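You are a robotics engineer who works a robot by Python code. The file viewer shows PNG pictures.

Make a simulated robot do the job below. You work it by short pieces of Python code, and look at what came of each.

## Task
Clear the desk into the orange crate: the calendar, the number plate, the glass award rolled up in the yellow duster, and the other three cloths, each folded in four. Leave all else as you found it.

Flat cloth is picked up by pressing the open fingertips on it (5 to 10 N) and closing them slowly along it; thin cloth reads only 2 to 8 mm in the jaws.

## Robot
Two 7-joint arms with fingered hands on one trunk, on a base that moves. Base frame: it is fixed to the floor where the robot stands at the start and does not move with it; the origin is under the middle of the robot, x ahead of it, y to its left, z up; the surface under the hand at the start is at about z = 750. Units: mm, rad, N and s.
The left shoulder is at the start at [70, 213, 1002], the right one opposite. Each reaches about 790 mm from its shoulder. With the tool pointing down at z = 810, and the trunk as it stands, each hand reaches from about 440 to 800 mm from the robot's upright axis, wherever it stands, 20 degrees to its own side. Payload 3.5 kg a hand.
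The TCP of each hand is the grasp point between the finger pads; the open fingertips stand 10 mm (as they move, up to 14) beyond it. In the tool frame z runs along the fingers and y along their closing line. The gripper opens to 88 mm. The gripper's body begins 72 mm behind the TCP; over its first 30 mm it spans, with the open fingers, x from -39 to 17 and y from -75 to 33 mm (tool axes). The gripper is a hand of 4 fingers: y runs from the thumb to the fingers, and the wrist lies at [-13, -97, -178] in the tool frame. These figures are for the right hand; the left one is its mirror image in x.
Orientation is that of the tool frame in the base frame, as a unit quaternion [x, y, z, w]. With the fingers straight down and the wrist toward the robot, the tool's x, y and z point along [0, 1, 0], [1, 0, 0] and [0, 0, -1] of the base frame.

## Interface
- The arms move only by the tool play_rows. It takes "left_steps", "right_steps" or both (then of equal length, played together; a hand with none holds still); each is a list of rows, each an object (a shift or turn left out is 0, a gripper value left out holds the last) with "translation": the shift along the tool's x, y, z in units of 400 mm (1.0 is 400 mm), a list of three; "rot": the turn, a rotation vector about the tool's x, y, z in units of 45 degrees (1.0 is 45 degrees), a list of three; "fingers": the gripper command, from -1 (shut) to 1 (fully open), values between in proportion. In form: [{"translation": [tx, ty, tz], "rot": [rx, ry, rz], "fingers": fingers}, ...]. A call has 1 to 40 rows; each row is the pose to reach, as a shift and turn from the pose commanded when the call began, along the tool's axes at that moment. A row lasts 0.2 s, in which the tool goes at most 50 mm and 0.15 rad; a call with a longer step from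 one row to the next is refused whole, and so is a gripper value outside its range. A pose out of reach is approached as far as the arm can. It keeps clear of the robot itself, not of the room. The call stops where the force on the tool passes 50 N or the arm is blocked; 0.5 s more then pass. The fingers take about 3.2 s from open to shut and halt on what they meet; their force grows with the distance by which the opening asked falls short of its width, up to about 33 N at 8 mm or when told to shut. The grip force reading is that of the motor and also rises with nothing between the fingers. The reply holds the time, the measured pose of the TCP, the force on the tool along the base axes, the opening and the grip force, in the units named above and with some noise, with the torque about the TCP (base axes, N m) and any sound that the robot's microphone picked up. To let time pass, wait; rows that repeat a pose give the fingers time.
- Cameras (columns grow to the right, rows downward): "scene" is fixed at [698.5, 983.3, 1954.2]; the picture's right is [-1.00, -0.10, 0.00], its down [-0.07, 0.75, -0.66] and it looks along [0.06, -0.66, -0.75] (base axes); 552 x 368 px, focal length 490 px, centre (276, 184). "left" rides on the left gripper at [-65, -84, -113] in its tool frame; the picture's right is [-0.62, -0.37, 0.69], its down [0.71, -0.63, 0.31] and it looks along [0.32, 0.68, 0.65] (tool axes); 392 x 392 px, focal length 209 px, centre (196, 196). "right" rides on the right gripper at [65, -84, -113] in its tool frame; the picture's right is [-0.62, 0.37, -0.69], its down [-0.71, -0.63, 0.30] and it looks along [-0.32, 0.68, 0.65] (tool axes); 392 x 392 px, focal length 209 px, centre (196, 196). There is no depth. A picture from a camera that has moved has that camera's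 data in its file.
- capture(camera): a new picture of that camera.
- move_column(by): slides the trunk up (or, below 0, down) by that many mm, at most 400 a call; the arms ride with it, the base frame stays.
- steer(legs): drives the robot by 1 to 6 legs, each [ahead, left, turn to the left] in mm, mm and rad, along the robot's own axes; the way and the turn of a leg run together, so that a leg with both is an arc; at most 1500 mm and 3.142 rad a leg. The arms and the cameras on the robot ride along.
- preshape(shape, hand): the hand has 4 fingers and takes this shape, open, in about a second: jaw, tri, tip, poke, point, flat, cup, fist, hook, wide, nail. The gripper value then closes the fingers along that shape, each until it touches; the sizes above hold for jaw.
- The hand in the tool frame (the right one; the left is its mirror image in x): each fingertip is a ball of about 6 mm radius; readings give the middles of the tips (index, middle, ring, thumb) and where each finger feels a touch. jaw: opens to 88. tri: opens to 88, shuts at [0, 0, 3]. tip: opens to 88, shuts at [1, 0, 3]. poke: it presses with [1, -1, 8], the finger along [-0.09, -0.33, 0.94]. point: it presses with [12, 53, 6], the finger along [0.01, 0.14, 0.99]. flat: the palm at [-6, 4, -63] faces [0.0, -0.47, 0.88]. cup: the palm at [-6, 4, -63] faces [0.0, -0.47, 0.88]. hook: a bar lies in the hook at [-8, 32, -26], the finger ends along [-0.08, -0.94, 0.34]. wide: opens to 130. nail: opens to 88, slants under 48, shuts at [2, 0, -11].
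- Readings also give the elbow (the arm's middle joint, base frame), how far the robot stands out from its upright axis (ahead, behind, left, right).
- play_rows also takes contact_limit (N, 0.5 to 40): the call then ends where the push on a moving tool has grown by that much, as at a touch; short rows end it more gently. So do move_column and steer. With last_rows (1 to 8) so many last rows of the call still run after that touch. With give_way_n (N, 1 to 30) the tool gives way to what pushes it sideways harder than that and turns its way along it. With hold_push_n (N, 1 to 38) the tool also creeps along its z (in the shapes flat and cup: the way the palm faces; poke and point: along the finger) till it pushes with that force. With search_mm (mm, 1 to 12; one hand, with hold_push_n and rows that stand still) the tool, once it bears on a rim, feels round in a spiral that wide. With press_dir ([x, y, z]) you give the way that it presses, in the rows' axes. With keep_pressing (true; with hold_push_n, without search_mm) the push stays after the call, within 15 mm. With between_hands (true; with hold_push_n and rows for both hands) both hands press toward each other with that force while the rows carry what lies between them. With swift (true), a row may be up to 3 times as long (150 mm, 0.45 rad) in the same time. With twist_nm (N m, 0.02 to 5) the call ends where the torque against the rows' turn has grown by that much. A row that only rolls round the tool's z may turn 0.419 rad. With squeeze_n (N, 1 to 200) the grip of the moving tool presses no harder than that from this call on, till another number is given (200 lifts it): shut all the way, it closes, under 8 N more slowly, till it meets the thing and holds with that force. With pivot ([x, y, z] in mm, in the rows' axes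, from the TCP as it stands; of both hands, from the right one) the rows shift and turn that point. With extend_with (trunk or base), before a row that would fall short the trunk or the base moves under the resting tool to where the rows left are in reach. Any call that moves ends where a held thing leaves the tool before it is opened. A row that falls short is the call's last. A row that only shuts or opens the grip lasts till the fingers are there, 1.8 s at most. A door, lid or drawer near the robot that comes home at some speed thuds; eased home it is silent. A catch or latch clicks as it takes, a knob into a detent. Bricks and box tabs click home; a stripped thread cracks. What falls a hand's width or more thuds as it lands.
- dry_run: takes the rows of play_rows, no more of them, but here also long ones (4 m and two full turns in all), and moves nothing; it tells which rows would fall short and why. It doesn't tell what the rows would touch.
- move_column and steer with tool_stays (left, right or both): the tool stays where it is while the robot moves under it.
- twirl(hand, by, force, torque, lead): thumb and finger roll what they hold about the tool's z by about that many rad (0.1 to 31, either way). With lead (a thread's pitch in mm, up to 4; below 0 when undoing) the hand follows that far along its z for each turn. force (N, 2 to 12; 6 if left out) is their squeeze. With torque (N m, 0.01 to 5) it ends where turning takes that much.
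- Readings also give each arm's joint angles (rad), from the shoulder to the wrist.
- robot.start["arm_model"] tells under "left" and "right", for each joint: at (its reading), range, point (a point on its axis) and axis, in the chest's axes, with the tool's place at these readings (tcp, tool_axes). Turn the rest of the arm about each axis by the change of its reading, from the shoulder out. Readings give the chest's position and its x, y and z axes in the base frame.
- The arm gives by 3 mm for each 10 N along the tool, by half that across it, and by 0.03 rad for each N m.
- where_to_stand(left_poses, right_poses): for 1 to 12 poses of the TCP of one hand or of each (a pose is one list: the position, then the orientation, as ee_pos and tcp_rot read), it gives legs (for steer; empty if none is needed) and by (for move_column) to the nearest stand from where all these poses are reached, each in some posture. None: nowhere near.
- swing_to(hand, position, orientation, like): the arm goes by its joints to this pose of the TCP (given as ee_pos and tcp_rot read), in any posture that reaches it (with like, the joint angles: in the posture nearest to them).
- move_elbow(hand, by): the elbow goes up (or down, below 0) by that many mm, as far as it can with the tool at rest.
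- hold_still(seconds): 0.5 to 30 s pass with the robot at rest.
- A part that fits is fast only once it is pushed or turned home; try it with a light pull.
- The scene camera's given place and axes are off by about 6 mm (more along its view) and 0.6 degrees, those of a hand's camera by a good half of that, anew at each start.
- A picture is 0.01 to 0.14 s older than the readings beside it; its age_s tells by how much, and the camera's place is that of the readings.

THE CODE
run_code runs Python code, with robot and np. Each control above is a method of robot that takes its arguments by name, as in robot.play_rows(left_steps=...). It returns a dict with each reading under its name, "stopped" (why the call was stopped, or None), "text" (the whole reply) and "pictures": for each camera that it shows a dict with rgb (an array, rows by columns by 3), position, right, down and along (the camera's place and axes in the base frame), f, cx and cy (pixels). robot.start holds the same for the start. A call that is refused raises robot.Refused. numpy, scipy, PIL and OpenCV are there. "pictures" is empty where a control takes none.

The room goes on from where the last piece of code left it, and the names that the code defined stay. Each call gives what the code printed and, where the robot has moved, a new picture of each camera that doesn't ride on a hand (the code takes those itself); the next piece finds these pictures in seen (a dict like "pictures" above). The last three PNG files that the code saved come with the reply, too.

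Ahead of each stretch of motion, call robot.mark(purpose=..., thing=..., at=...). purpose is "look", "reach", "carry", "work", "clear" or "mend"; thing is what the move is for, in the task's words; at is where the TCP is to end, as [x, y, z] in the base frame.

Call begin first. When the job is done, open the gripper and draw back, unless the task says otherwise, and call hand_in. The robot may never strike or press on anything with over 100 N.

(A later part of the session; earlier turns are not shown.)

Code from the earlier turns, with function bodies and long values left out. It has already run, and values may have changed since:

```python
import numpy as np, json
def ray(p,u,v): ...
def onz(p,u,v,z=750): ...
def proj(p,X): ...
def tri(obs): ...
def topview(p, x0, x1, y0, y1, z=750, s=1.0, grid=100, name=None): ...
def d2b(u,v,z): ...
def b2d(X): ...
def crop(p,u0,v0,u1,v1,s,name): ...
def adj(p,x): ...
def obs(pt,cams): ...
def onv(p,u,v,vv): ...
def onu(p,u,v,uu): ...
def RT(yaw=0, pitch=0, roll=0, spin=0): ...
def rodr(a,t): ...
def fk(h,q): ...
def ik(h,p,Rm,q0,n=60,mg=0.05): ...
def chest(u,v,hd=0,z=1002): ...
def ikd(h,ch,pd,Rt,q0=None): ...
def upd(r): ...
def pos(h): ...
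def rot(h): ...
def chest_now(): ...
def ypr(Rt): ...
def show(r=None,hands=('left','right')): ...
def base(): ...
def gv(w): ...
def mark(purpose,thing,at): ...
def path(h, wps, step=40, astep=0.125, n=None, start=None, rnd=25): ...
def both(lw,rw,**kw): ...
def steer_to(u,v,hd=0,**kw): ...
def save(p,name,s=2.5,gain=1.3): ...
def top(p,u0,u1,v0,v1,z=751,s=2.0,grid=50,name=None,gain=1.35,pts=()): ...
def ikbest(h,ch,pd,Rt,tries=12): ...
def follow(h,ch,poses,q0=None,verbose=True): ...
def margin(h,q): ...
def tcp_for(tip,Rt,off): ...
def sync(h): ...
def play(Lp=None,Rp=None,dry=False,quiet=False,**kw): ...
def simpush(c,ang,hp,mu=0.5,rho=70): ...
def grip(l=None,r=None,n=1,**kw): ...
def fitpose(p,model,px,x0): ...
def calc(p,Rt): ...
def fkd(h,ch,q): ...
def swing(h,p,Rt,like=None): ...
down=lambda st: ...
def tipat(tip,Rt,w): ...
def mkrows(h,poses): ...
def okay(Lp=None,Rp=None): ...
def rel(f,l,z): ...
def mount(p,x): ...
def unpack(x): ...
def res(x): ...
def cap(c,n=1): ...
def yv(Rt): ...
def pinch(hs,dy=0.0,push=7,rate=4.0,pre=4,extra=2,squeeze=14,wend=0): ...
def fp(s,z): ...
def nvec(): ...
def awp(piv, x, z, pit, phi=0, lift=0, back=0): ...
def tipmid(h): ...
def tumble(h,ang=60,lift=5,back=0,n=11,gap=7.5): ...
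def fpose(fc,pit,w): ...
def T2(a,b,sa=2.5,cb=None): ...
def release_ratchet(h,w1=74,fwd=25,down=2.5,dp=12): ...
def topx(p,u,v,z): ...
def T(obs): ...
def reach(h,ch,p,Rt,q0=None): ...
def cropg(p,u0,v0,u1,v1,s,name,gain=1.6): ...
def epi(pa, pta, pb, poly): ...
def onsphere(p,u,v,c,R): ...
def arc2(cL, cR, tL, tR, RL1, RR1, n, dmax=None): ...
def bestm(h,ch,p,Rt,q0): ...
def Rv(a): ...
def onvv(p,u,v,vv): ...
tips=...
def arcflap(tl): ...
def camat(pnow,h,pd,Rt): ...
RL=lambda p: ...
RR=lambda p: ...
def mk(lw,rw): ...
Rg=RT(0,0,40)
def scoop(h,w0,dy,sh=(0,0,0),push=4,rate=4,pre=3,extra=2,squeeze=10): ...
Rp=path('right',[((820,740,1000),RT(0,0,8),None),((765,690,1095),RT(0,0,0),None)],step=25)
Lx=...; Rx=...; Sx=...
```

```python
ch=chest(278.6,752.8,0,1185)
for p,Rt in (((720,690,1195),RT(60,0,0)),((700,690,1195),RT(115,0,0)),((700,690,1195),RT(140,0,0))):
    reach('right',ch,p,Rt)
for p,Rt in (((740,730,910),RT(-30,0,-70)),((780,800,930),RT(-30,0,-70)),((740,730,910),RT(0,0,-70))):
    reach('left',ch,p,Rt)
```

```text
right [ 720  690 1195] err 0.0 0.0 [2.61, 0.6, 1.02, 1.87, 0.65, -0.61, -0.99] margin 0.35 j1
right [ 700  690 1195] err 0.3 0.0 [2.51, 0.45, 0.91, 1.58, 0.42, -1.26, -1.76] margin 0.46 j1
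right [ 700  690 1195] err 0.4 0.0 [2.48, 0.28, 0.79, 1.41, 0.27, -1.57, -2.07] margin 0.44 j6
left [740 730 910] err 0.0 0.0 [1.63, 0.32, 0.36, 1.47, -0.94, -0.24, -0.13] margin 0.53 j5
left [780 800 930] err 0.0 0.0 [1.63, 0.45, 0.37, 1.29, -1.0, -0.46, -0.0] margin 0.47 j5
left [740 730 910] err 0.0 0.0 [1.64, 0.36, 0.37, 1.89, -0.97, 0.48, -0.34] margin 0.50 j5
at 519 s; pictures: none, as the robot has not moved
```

```python
mark('work','brown cloth',(700,690,1200))
upd(robot.move_column(by=110)); base(); print(pos('left'),pos('right'))
zR=pos('right')[2]
Lp,Rp=both([((790,960,1020),RT(-15,0,-60),gv(26)),((810,900,965),RT(-30,0,-70),gv(26))],
           [((730,690,zR),RT(60,0,0),None),((700,690,zR),RT(120,0,0),None)],step=25)
if okay(Lp,Rp):
    play(Lp,Rp)
    upd(robot.hold_still(seconds=1.5))
    Sx=cap('scene',3);Lx=cap('left',3);Rx=cap('right',3);save(Sx,'s.png');save(Lx,'l.png');save(Rx,'r.png')
```

```text
chest [ 279.1  753.9 1195.1] hd -0.1 [548.2, 585.6, -0.397] [-759.0, 81.0]
[ 750.2 1011.3 1099.4] [ 765.5  689.4 1204.8]
dry 19 every row is in reach
left fingertips at the last pose, as now bent (base frame): [[1106.0, 496.0, 964.0], [1128.0, 538.0, 972.0], [1135.0, 548.0, 961.0], [1083.0, 526.0, 964.0]]
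right fingertips at the last pose, as now bent (base frame): [[911.0, 368.0, 1203.0], [920.0, 361.0, 1252.0], [934.0, 361.0, 1258.0], [912.0, 356.0, 1204.0]]
stopped: None | t 526.0 | ["left joints allow a turn about the tool's z of: [0.175, -2.269]", "right joints allow a turn about the tool's z of: [3.142, -1.92]"]
left pos [810.9 900.3 964.6] ypr [-29.8   0.1 -69.9] F [ 0.  -0.1  0.2] w 23.7 g 0.0 q [1.56, 0.62, 0.47, 1.0, -1.13, -0.77, 0.2] elb [ 594.7 1124.9 1166. ]
right pos [ 699.1  690.  1205. ] ypr [120.   -0.3   0.1] F [0.8 0.6 0. ] w 6.9 g 4.6 q [2.53, 0.42, 0.87, 1.57, 0.34, -1.32, -1.79] elb [ 520.1  438.2 1412. ]
at 528 s; pictures: scene, s.png, l.png, r.png
```

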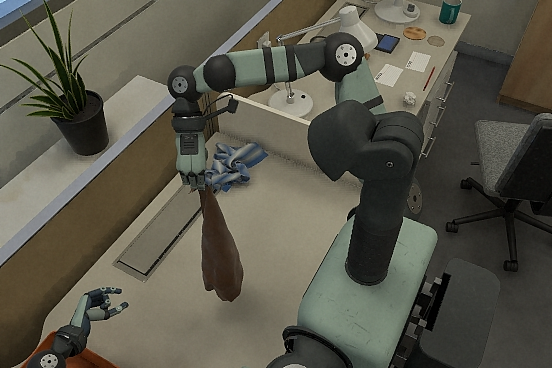

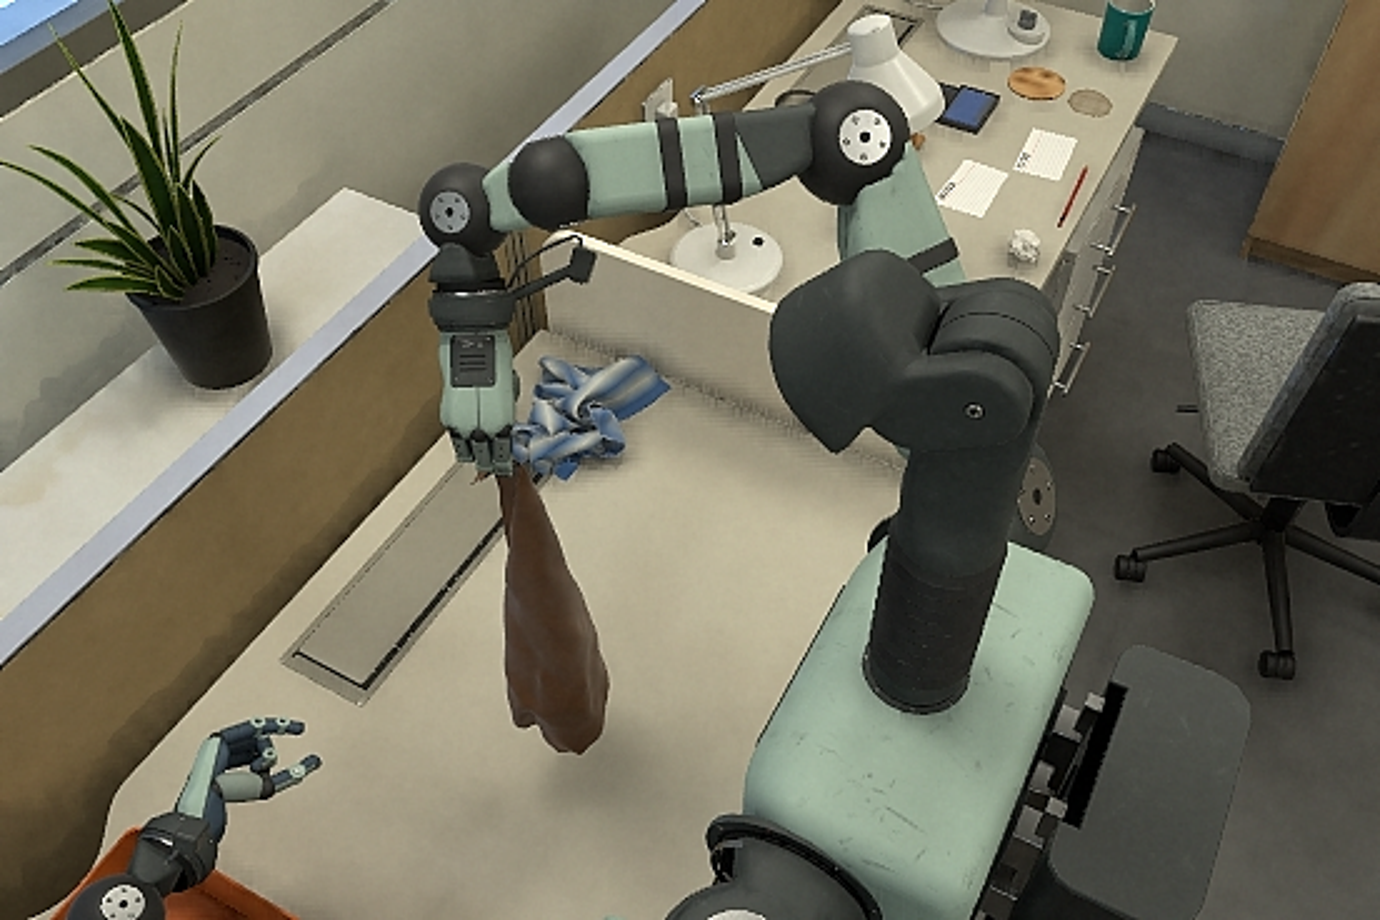

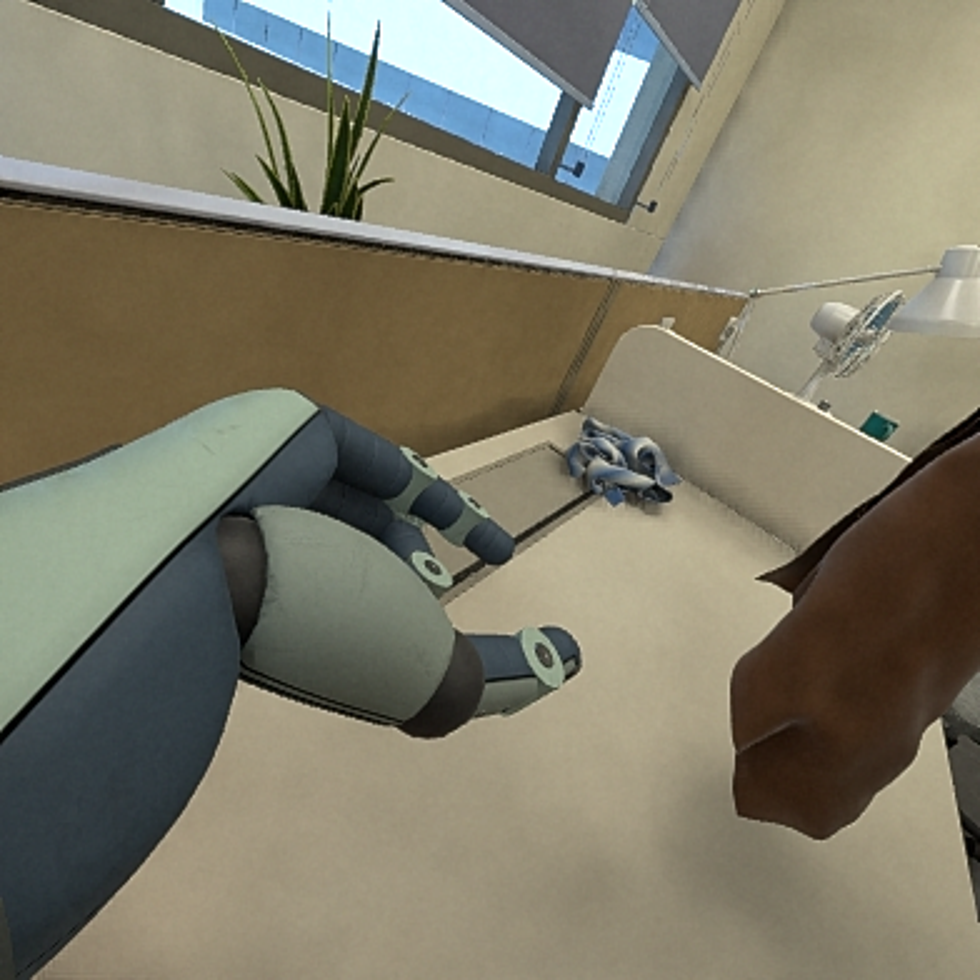

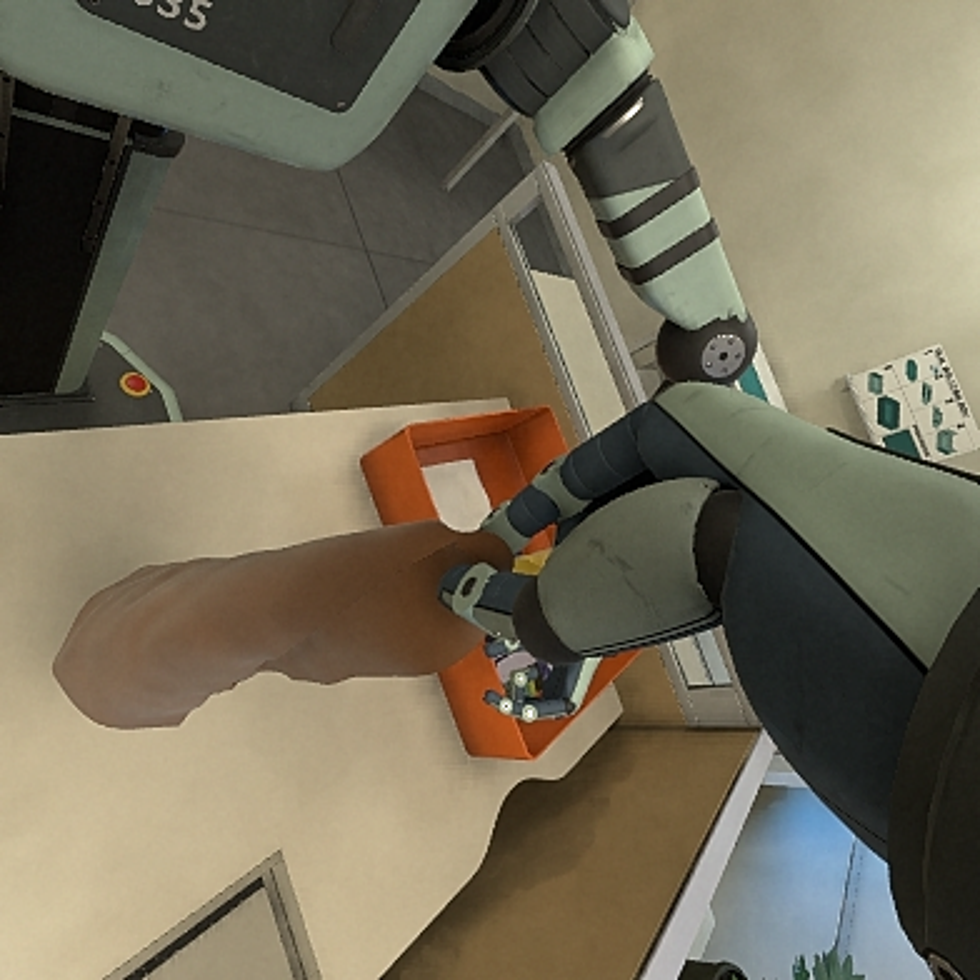

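```python
T([(Rx,182/2.5,724/2.5),(Lx,756/2.5,579/2.5)])
cropg(Lx,270,160,392,350,5,'l.png',2.2);cropg(Rx,10,200,210,310,6,'r.png',1.6);cropg(Sx,185,180,265,310,7,'s.png',2.0)
polyR=[(182,724),(190,712),(215,697),(240,685),(262,672),(320,625),(380,580)]
polyR=[(a/2.5,b/2.5) for a,b in polyR]
for pt in ((775,570),(800,556),(830,528),(880,490)):
    print(pt,end=' '); epi(Lx,(pt[0]/2.5,pt[1]/2.5),Rx,polyR)
polyR2=[(182,724),(150,729),(115,726),(85,712),(62,688),(54,670)]
polyR2=[(a/2.5,b/2.5) for a,b in polyR2]
for pt in ((775,584),(793,594)):
    print(pt,end=' '); epi(Lx,(pt[0]/2.5,pt[1]/2.5),Rx,polyR2)
```

```text
[738.3 684.7 908.7] [[-0.1, -0.8], [-0.7, -0.6]]
(775, 570) [733.1 688.2 921.8] err 0.0 [ 76.5 284.5]
(800, 556) [729.5 695.1 940.2] err 0.0 [ 84.2 279.9]
(830, 528) [727.1 689.7 961. ] err 0.0 [ 84.7 279.6]
(880, 490) [723.2 695.4 992.6] err 0.0 [ 95.7 274.1]
(775, 584) [722.  651.9 897.7] err 0.0 [ 44.5 289.7]
(793, 594) [708.1 641.8 894.3] err 0.1 [ 33.5 284.3]
at 528 s; pictures: l.png, r.png, s.png
```

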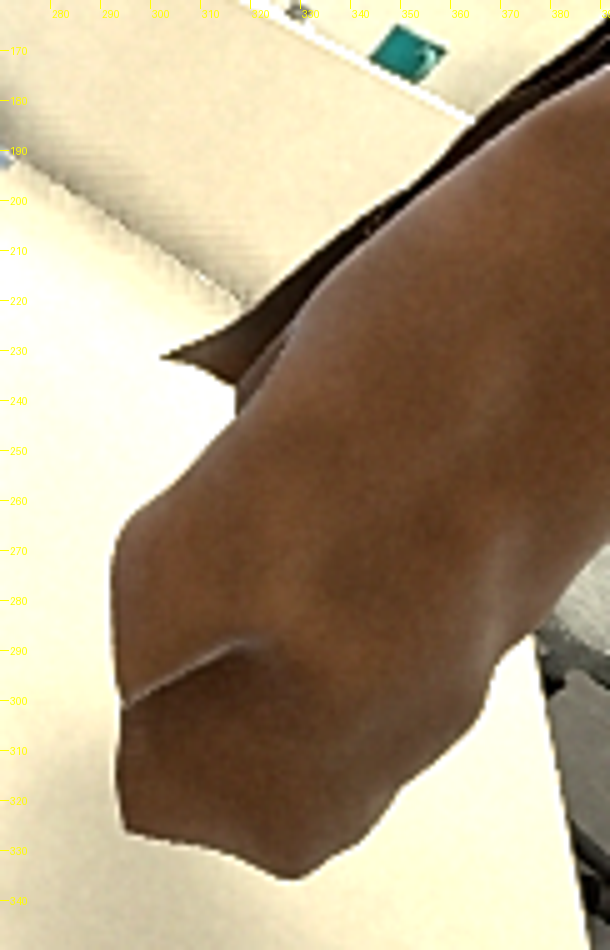

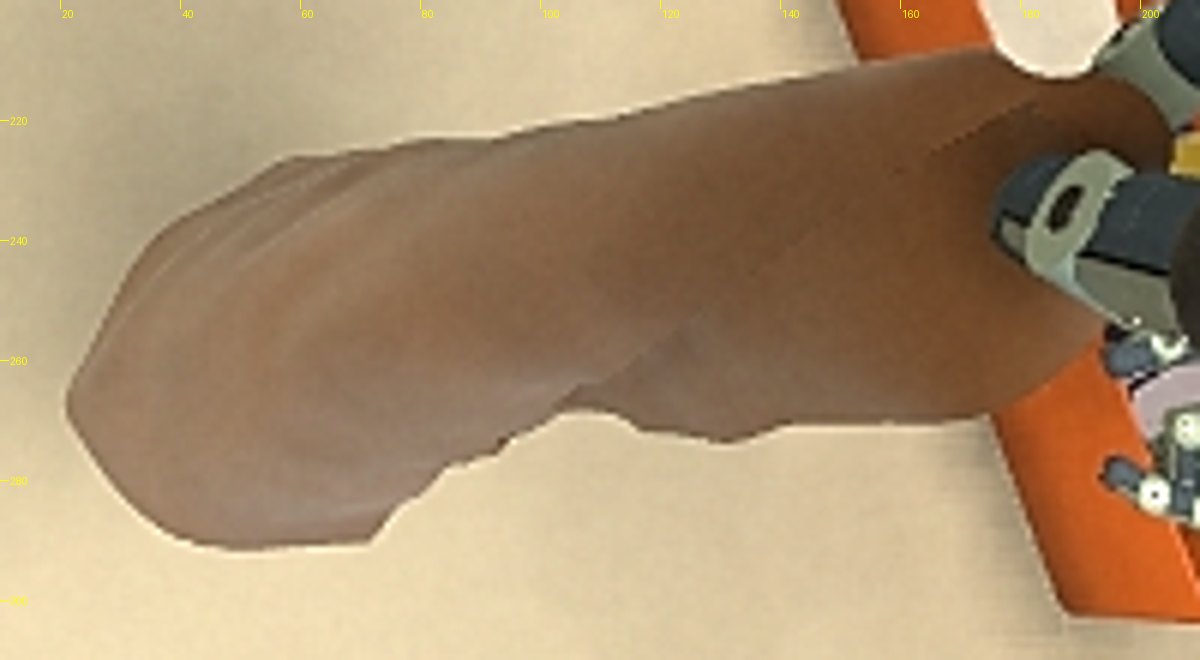

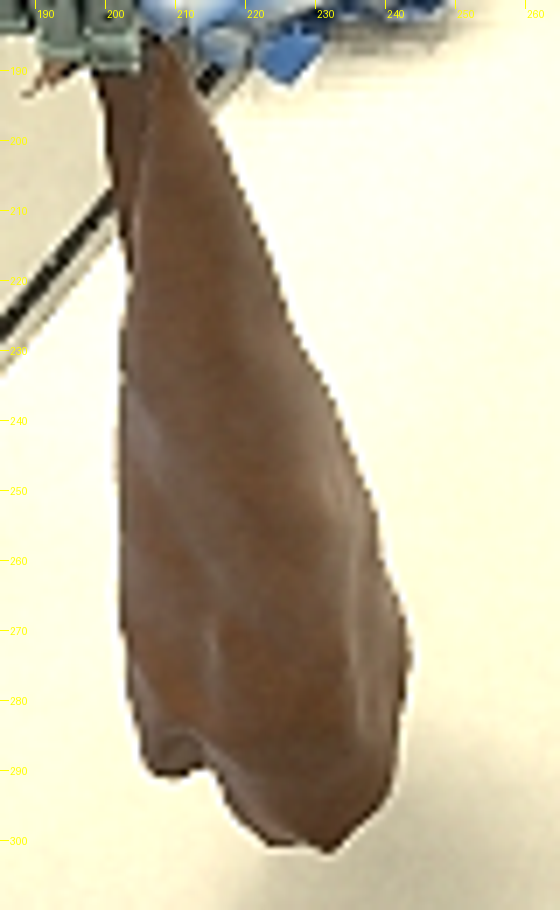

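```python
Rl=RT(-35,0,-82)
def dax(Rr,i): return b2d(Rr.as_matrix()[:,i])-b2d(np.zeros(3))
zl=dax(Rl,2); yl=dax(Rl,1); print(zl,yl)
Pc=np.array([732,678,917.])
mark('reach','brown cloth',tuple(Pc-zl*42))
Lp=path('left',[(tuple(Pc-zl*110+[0,0,5]),Rl,gv(20)),(tuple(Pc-zl*42),Rl,gv(20),18)],step=25)
if okay(Lp,None):
    play(Lp,None)
    Sx=cap('scene',3);Lx=cap('left',3);Rx=cap('right',3);save(Lx,'l.png',gain=1.7);cropg(Rx,10,200,210,330,6,'r.png',1.6)
    print(tips('left'))
```

```text
[-0.6 -0.8 -0.1] [ 0.8 -0.6 -0. ]
dry 11 every row is in reach
left fingertips at the last pose, as now bent (base frame): [[981.0, 343.0, 922.0], [1006.0, 384.0, 921.0], [1012.0, 391.0, 909.0], [960.0, 375.0, 922.0]]
stopped: None | t 530.8 | ["left joints allow a turn about the tool's z of: [0.349, -2.269]"]
left pos [755.1 711.7 923.1] ypr [-34.9  -0.2 -81.8] F [-0.  -0.4  0.1] w 18.2 g 0.0 q [1.4, 0.3, 0.56, 1.13, -1.04, -0.48, 0.1] elb [ 624.7 1036.4 1121. ]
[[766.  699.6 923.7]
 [775.5 746.3 921.8]
 [777.5 756.1 908.7]
 [740.2 719.8 922.6]]
at 531 s; pictures: scene, l.png, r.png
```

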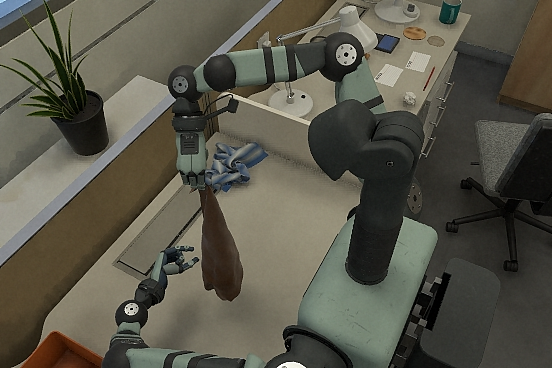

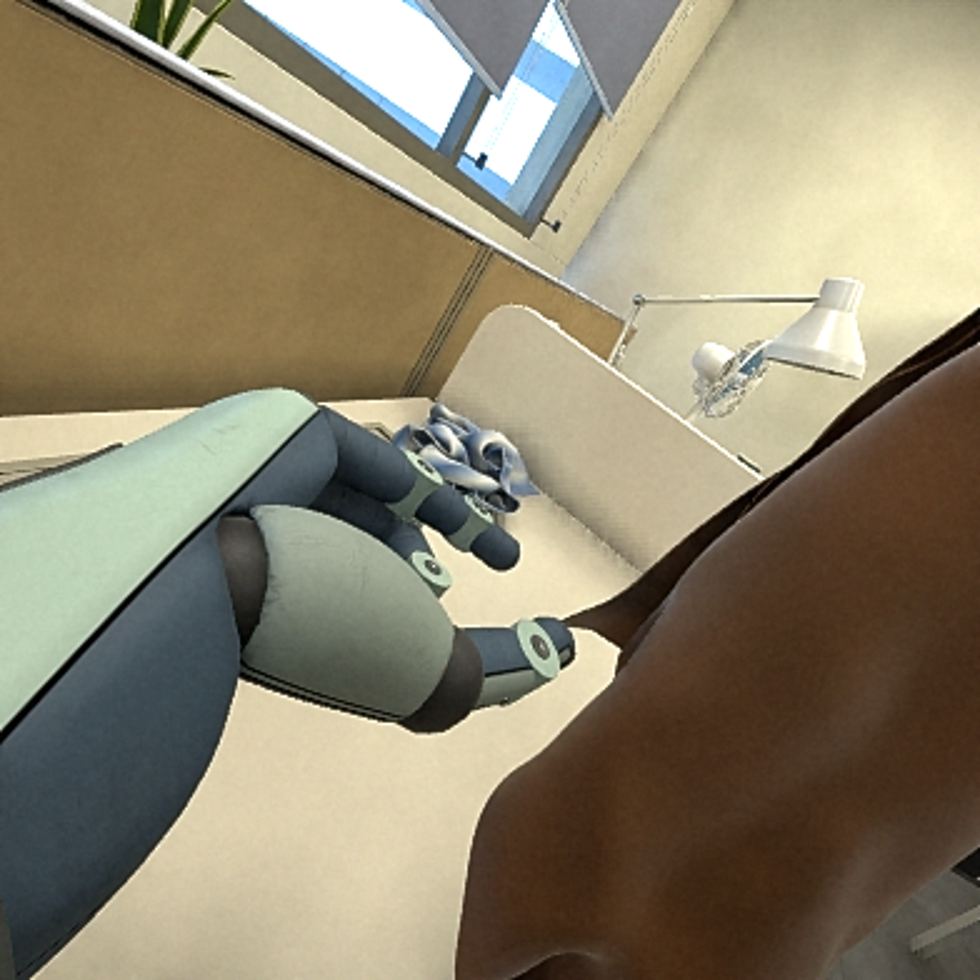

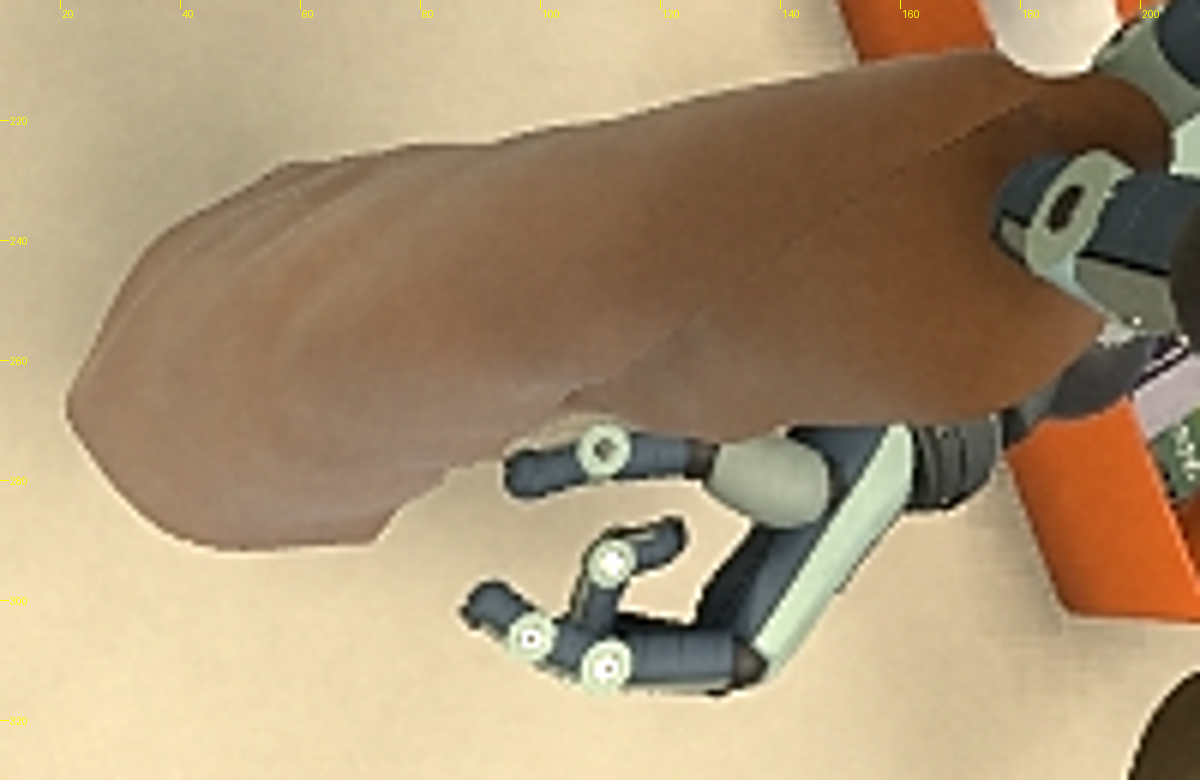

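```python
T([(Rx,72,290.3),(Lx,226,248)])
T([(Rx,98,279),(Lx,221.5,255)])
T([(Rx,91.5,301),(Lx,200.5,220.5)])
polyR=[(72,290.3),(76,284.5),(84,278),(93,275),(104,268),(125,252)]
for pt in ((240,241),(256,228),(280,210)):
    print(pt,end=' '); epi(Lx,pt,Rx,polyR)
polyR2=[(72,290.3),(60,291.3),(46,291.3),(36,287)]
for pt in ((238,251),(247,258)):
    print(pt,end=' '); epi(Lx,pt,Rx,polyR2)
cropg(Lx,185,190,305,310,8,'l.png',2.2)
```

```text
[738.8 682.4 910.3] [[-0.2, -0.7], [-0.8, -1.0]]
[739.5 719.2 925.2] [[-0.1, -0.3], [-0.5, -0.6]]
[767.1 700.  923.8] [[-0.2, -0.3], [-0.4, -0.5]]
(240, 241) [733.4 684.8 924.9] err 0.0 [ 75.3 285.5]
(256, 228) [730.8 681.6 940.9] err 0.0 [ 75.8 284.8]
(280, 210) [726.7 680.  963.3] err 0.0 [ 78.7 282.3]
(238, 251) [725.7 653.5 899.7] err 0.0 [ 47.1 291.3]
(247, 258) [713.5 643.4 894.9] err 0.0 [ 36.3 287.1]
at 531 s; pictures: l.png
```

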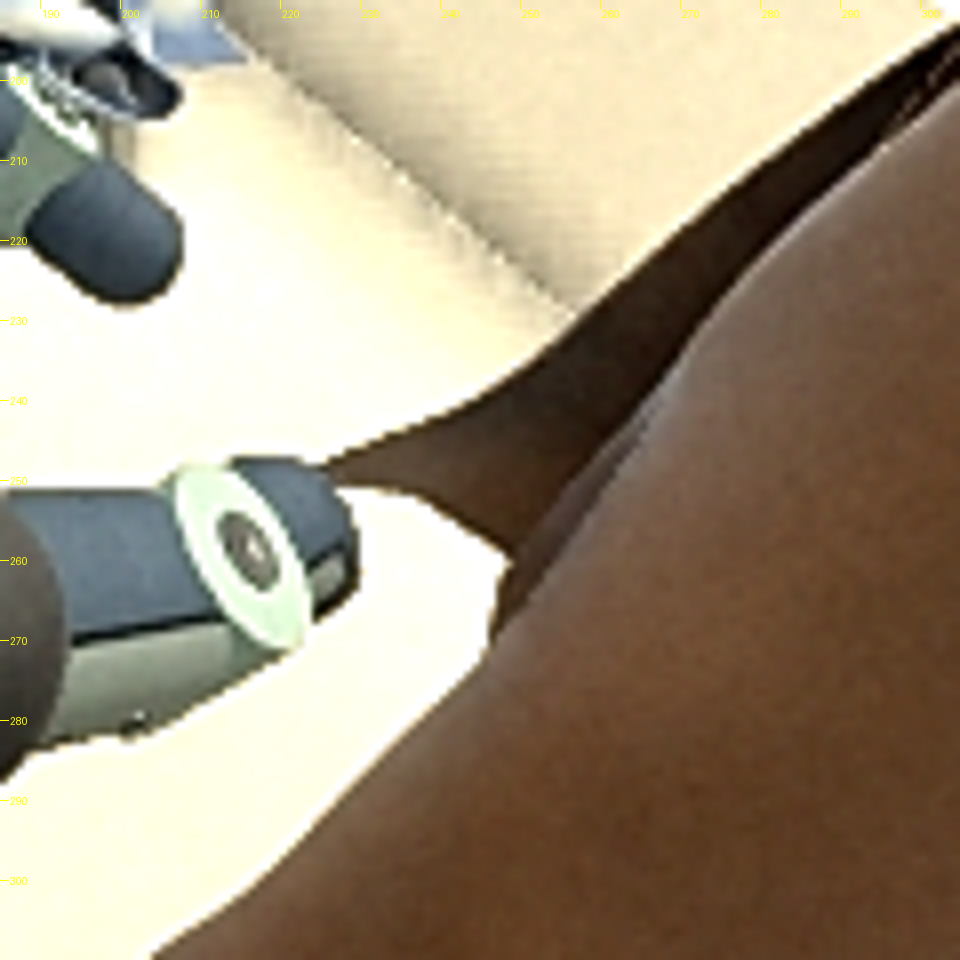

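```python
Pg=np.array([735,675.5,915.5])
mark('reach','brown cloth',tuple(Pg))
Lp=path('left',[(tuple(Pg),Rl,gv(20),9)],step=9)
if okay(Lp,None):
    play(Lp,None)
    Lx=cap('left',3);Rx=cap('right',3);cropg(Lx,165,190,285,310,8,'l0.png',2.2)
    grip(l=-1,n=5,squeeze_n=10)
    Lx=cap('left',3);Rx=cap('right',3);cropg(Lx,165,190,285,310,8,'l.png',2.2);cropg(Rx,10,230,160,330,7,'r.png',1.6)
    print(tips('left'))
```

```text
dry 7 every row is in reach
left fingertips at the last pose, as now bent (base frame): [[946.0, 319.0, 916.0], [974.0, 359.0, 914.0], [980.0, 366.0, 901.0], [930.0, 348.0, 915.0]]
stopped: None | t 532.8 | ["left joints allow a turn about the tool's z of: [0.524, -2.269]"]
left pos [735.  675.6 915.5] ypr [-35.    0.3 -82.2] F [-0.3 -0.1  0.1] w 18.2 g 0.0 q [1.39, 0.23, 0.55, 1.2, -1.01, -0.38, 0.03] elb [ 627.9 1018.4 1119.8]
stopped: None | t 535.1 | ["left joints allow a turn about the tool's z of: [0.524, -2.269]"]
left pos [735.1 675.7 915.6] ypr [-34.9   0.3 -82.2] F [-0.1 -0.   0.1] w 0.0 g 9.8 q [1.39, 0.23, 0.55, 1.2, -1.01, -0.38, 0.03] elb [ 627.9 1018.4 1119.8]
[[-0.7, 2.9, 2.4], [7.5, -3.3, -46.7], [21.7, -6.3, -50.5], [0.6, -7.5, 4.2]] None [0.08, -0.06, 0.02]
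[[736.1 672.1 916. ]
 [759.4 716.4 914.5]
 [760.3 722.8 901. ]
 [726.6 676.7 914.4]]
at 535 s; pictures: scene, l0.png, l.png, r.png
```

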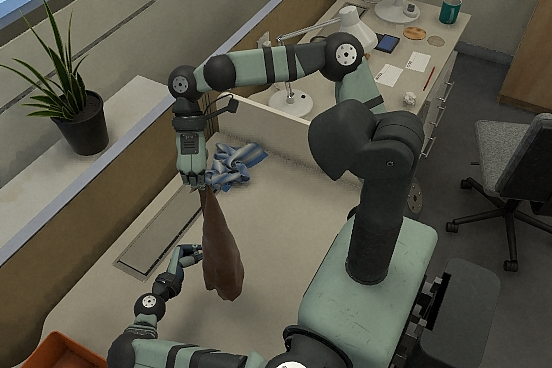

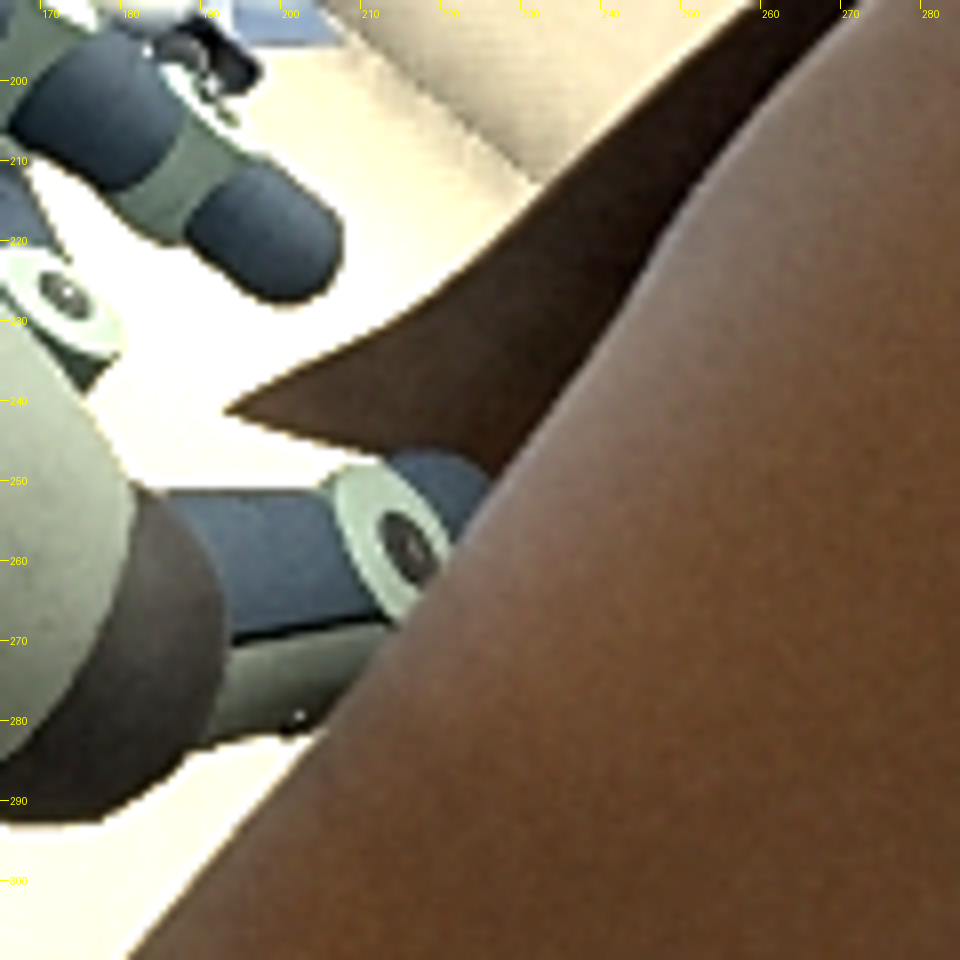

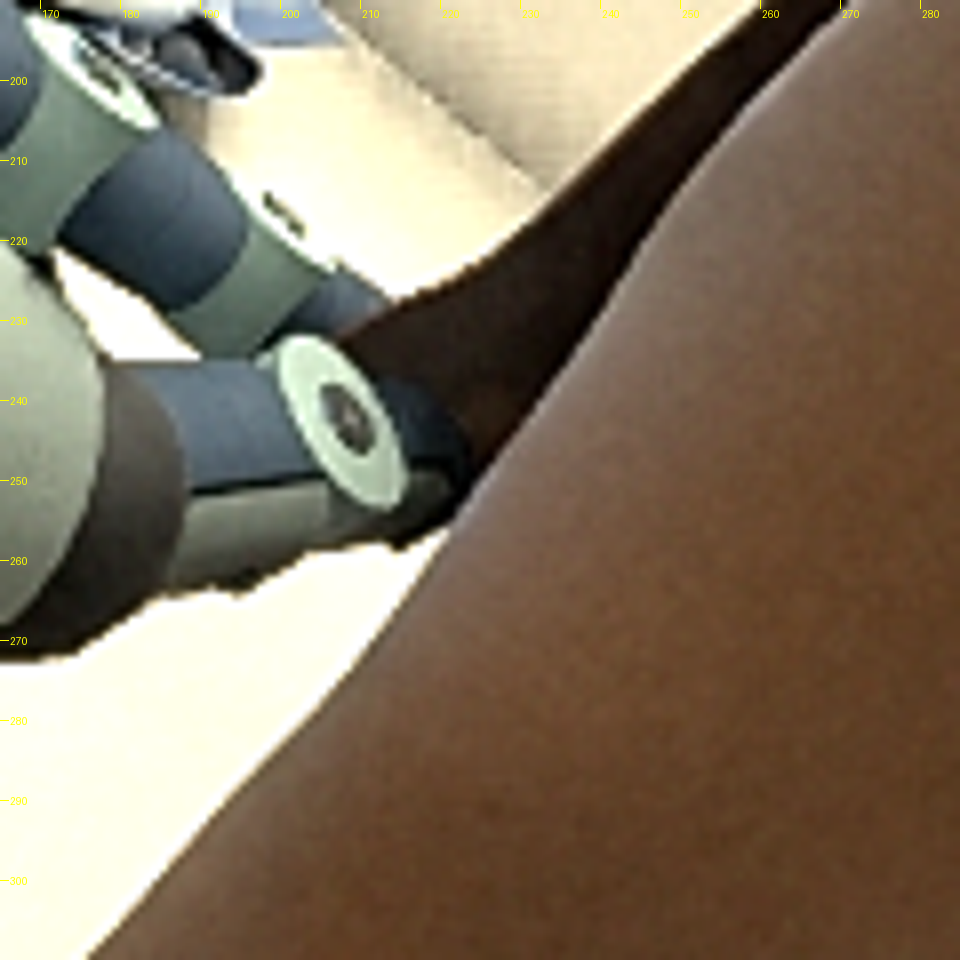

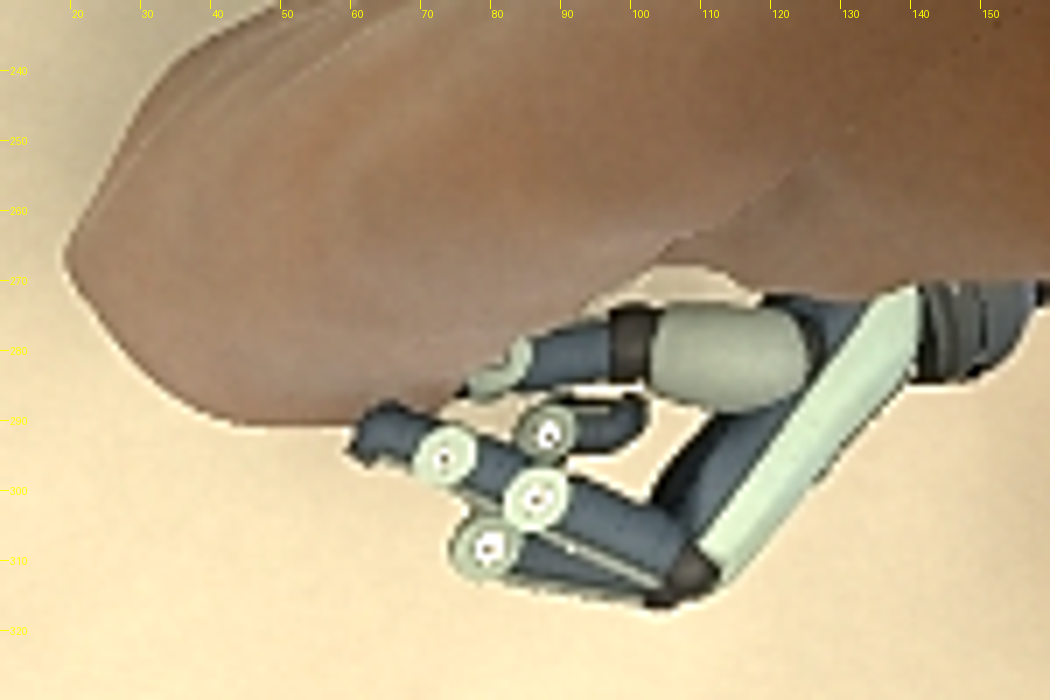

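```python
mark('work','brown cloth',(730,870,1150))
Lp,Rp=arc2(pos('left'),pos('right'),np.array([735,865,1150.]),np.array([715,600,1130.]),RT(-15,0,-12),RT(120,0,0),22,dmax=288)
print([np.round(np.linalg.norm(a[0]-b[0])) for a,b in zip(Lp,Rp)])
if okay(Lp,Rp):
    play(Lp,Rp)
    upd(robot.hold_still(seconds=1.0))
    Sx=cap('scene',3);Lx=cap('left',3);Rx=cap('right',3);save(Sx,'s.png');save(Lx,'l.png',gain=1.6);save(Rx,'r.png')
```

```text
[np.float64(250.0), np.float64(208.0), np.float64(169.0), np.float64(132.0), np.float64(97.0), np.float64(67.0), np.float64(41.0), np.float64(21.0), np.float64(5.0), np.float64(5.0), np.float64(9.0), np.float64(7.0), np.float64(1.0), np.float64(14.0), np.float64(32.0), np.float64(56.0), np.float64(84.0), np.float64(115.0), np.float64(150.0), np.float64(188.0), np.float64(227.0), np.float64(267.0)]
dry 22 every row is in reach
left fingertips at the last pose, as now bent (base frame): [[1017.0, 505.0, 1147.0], [1023.0, 523.0, 1194.0], [1030.0, 536.0, 1196.0], [1009.0, 513.0, 1146.0]]
right fingertips at the last pose, as now bent (base frame): [[892.0, 278.0, 1128.0], [900.0, 272.0, 1177.0], [914.0, 272.0, 1183.0], [894.0, 267.0, 1129.0]]
stopped: None | t 540.6 | ["left joints allow a turn about the tool's z of: [4.014, -1.745]", "right joints allow a turn about the tool's z of: [3.84, -1.571]"]
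left pos [ 736.1  864.8 1150.7] ypr [-15.2  -0.1 -12. ] F [-0.1  0.2  0. ] w 0.0 g 4.4 q [2.97, 0.32, 0.32, 2.14, 0.14, -0.27, -0.12] elb [ 423.  1050.8 1469.1]
right pos [ 714.9  600.7 1129.6] ypr [120.   -0.2   0. ] F [0.9 0.8 0.1] w 2.9 g 4.7 q [2.52, 0.52, 0.58, 1.65, 0.31, -1.27, -2.06] elb [ 517.9  405.4 1397.1]
at 542 s; pictures: scene, s.png, l.png, r.png
```

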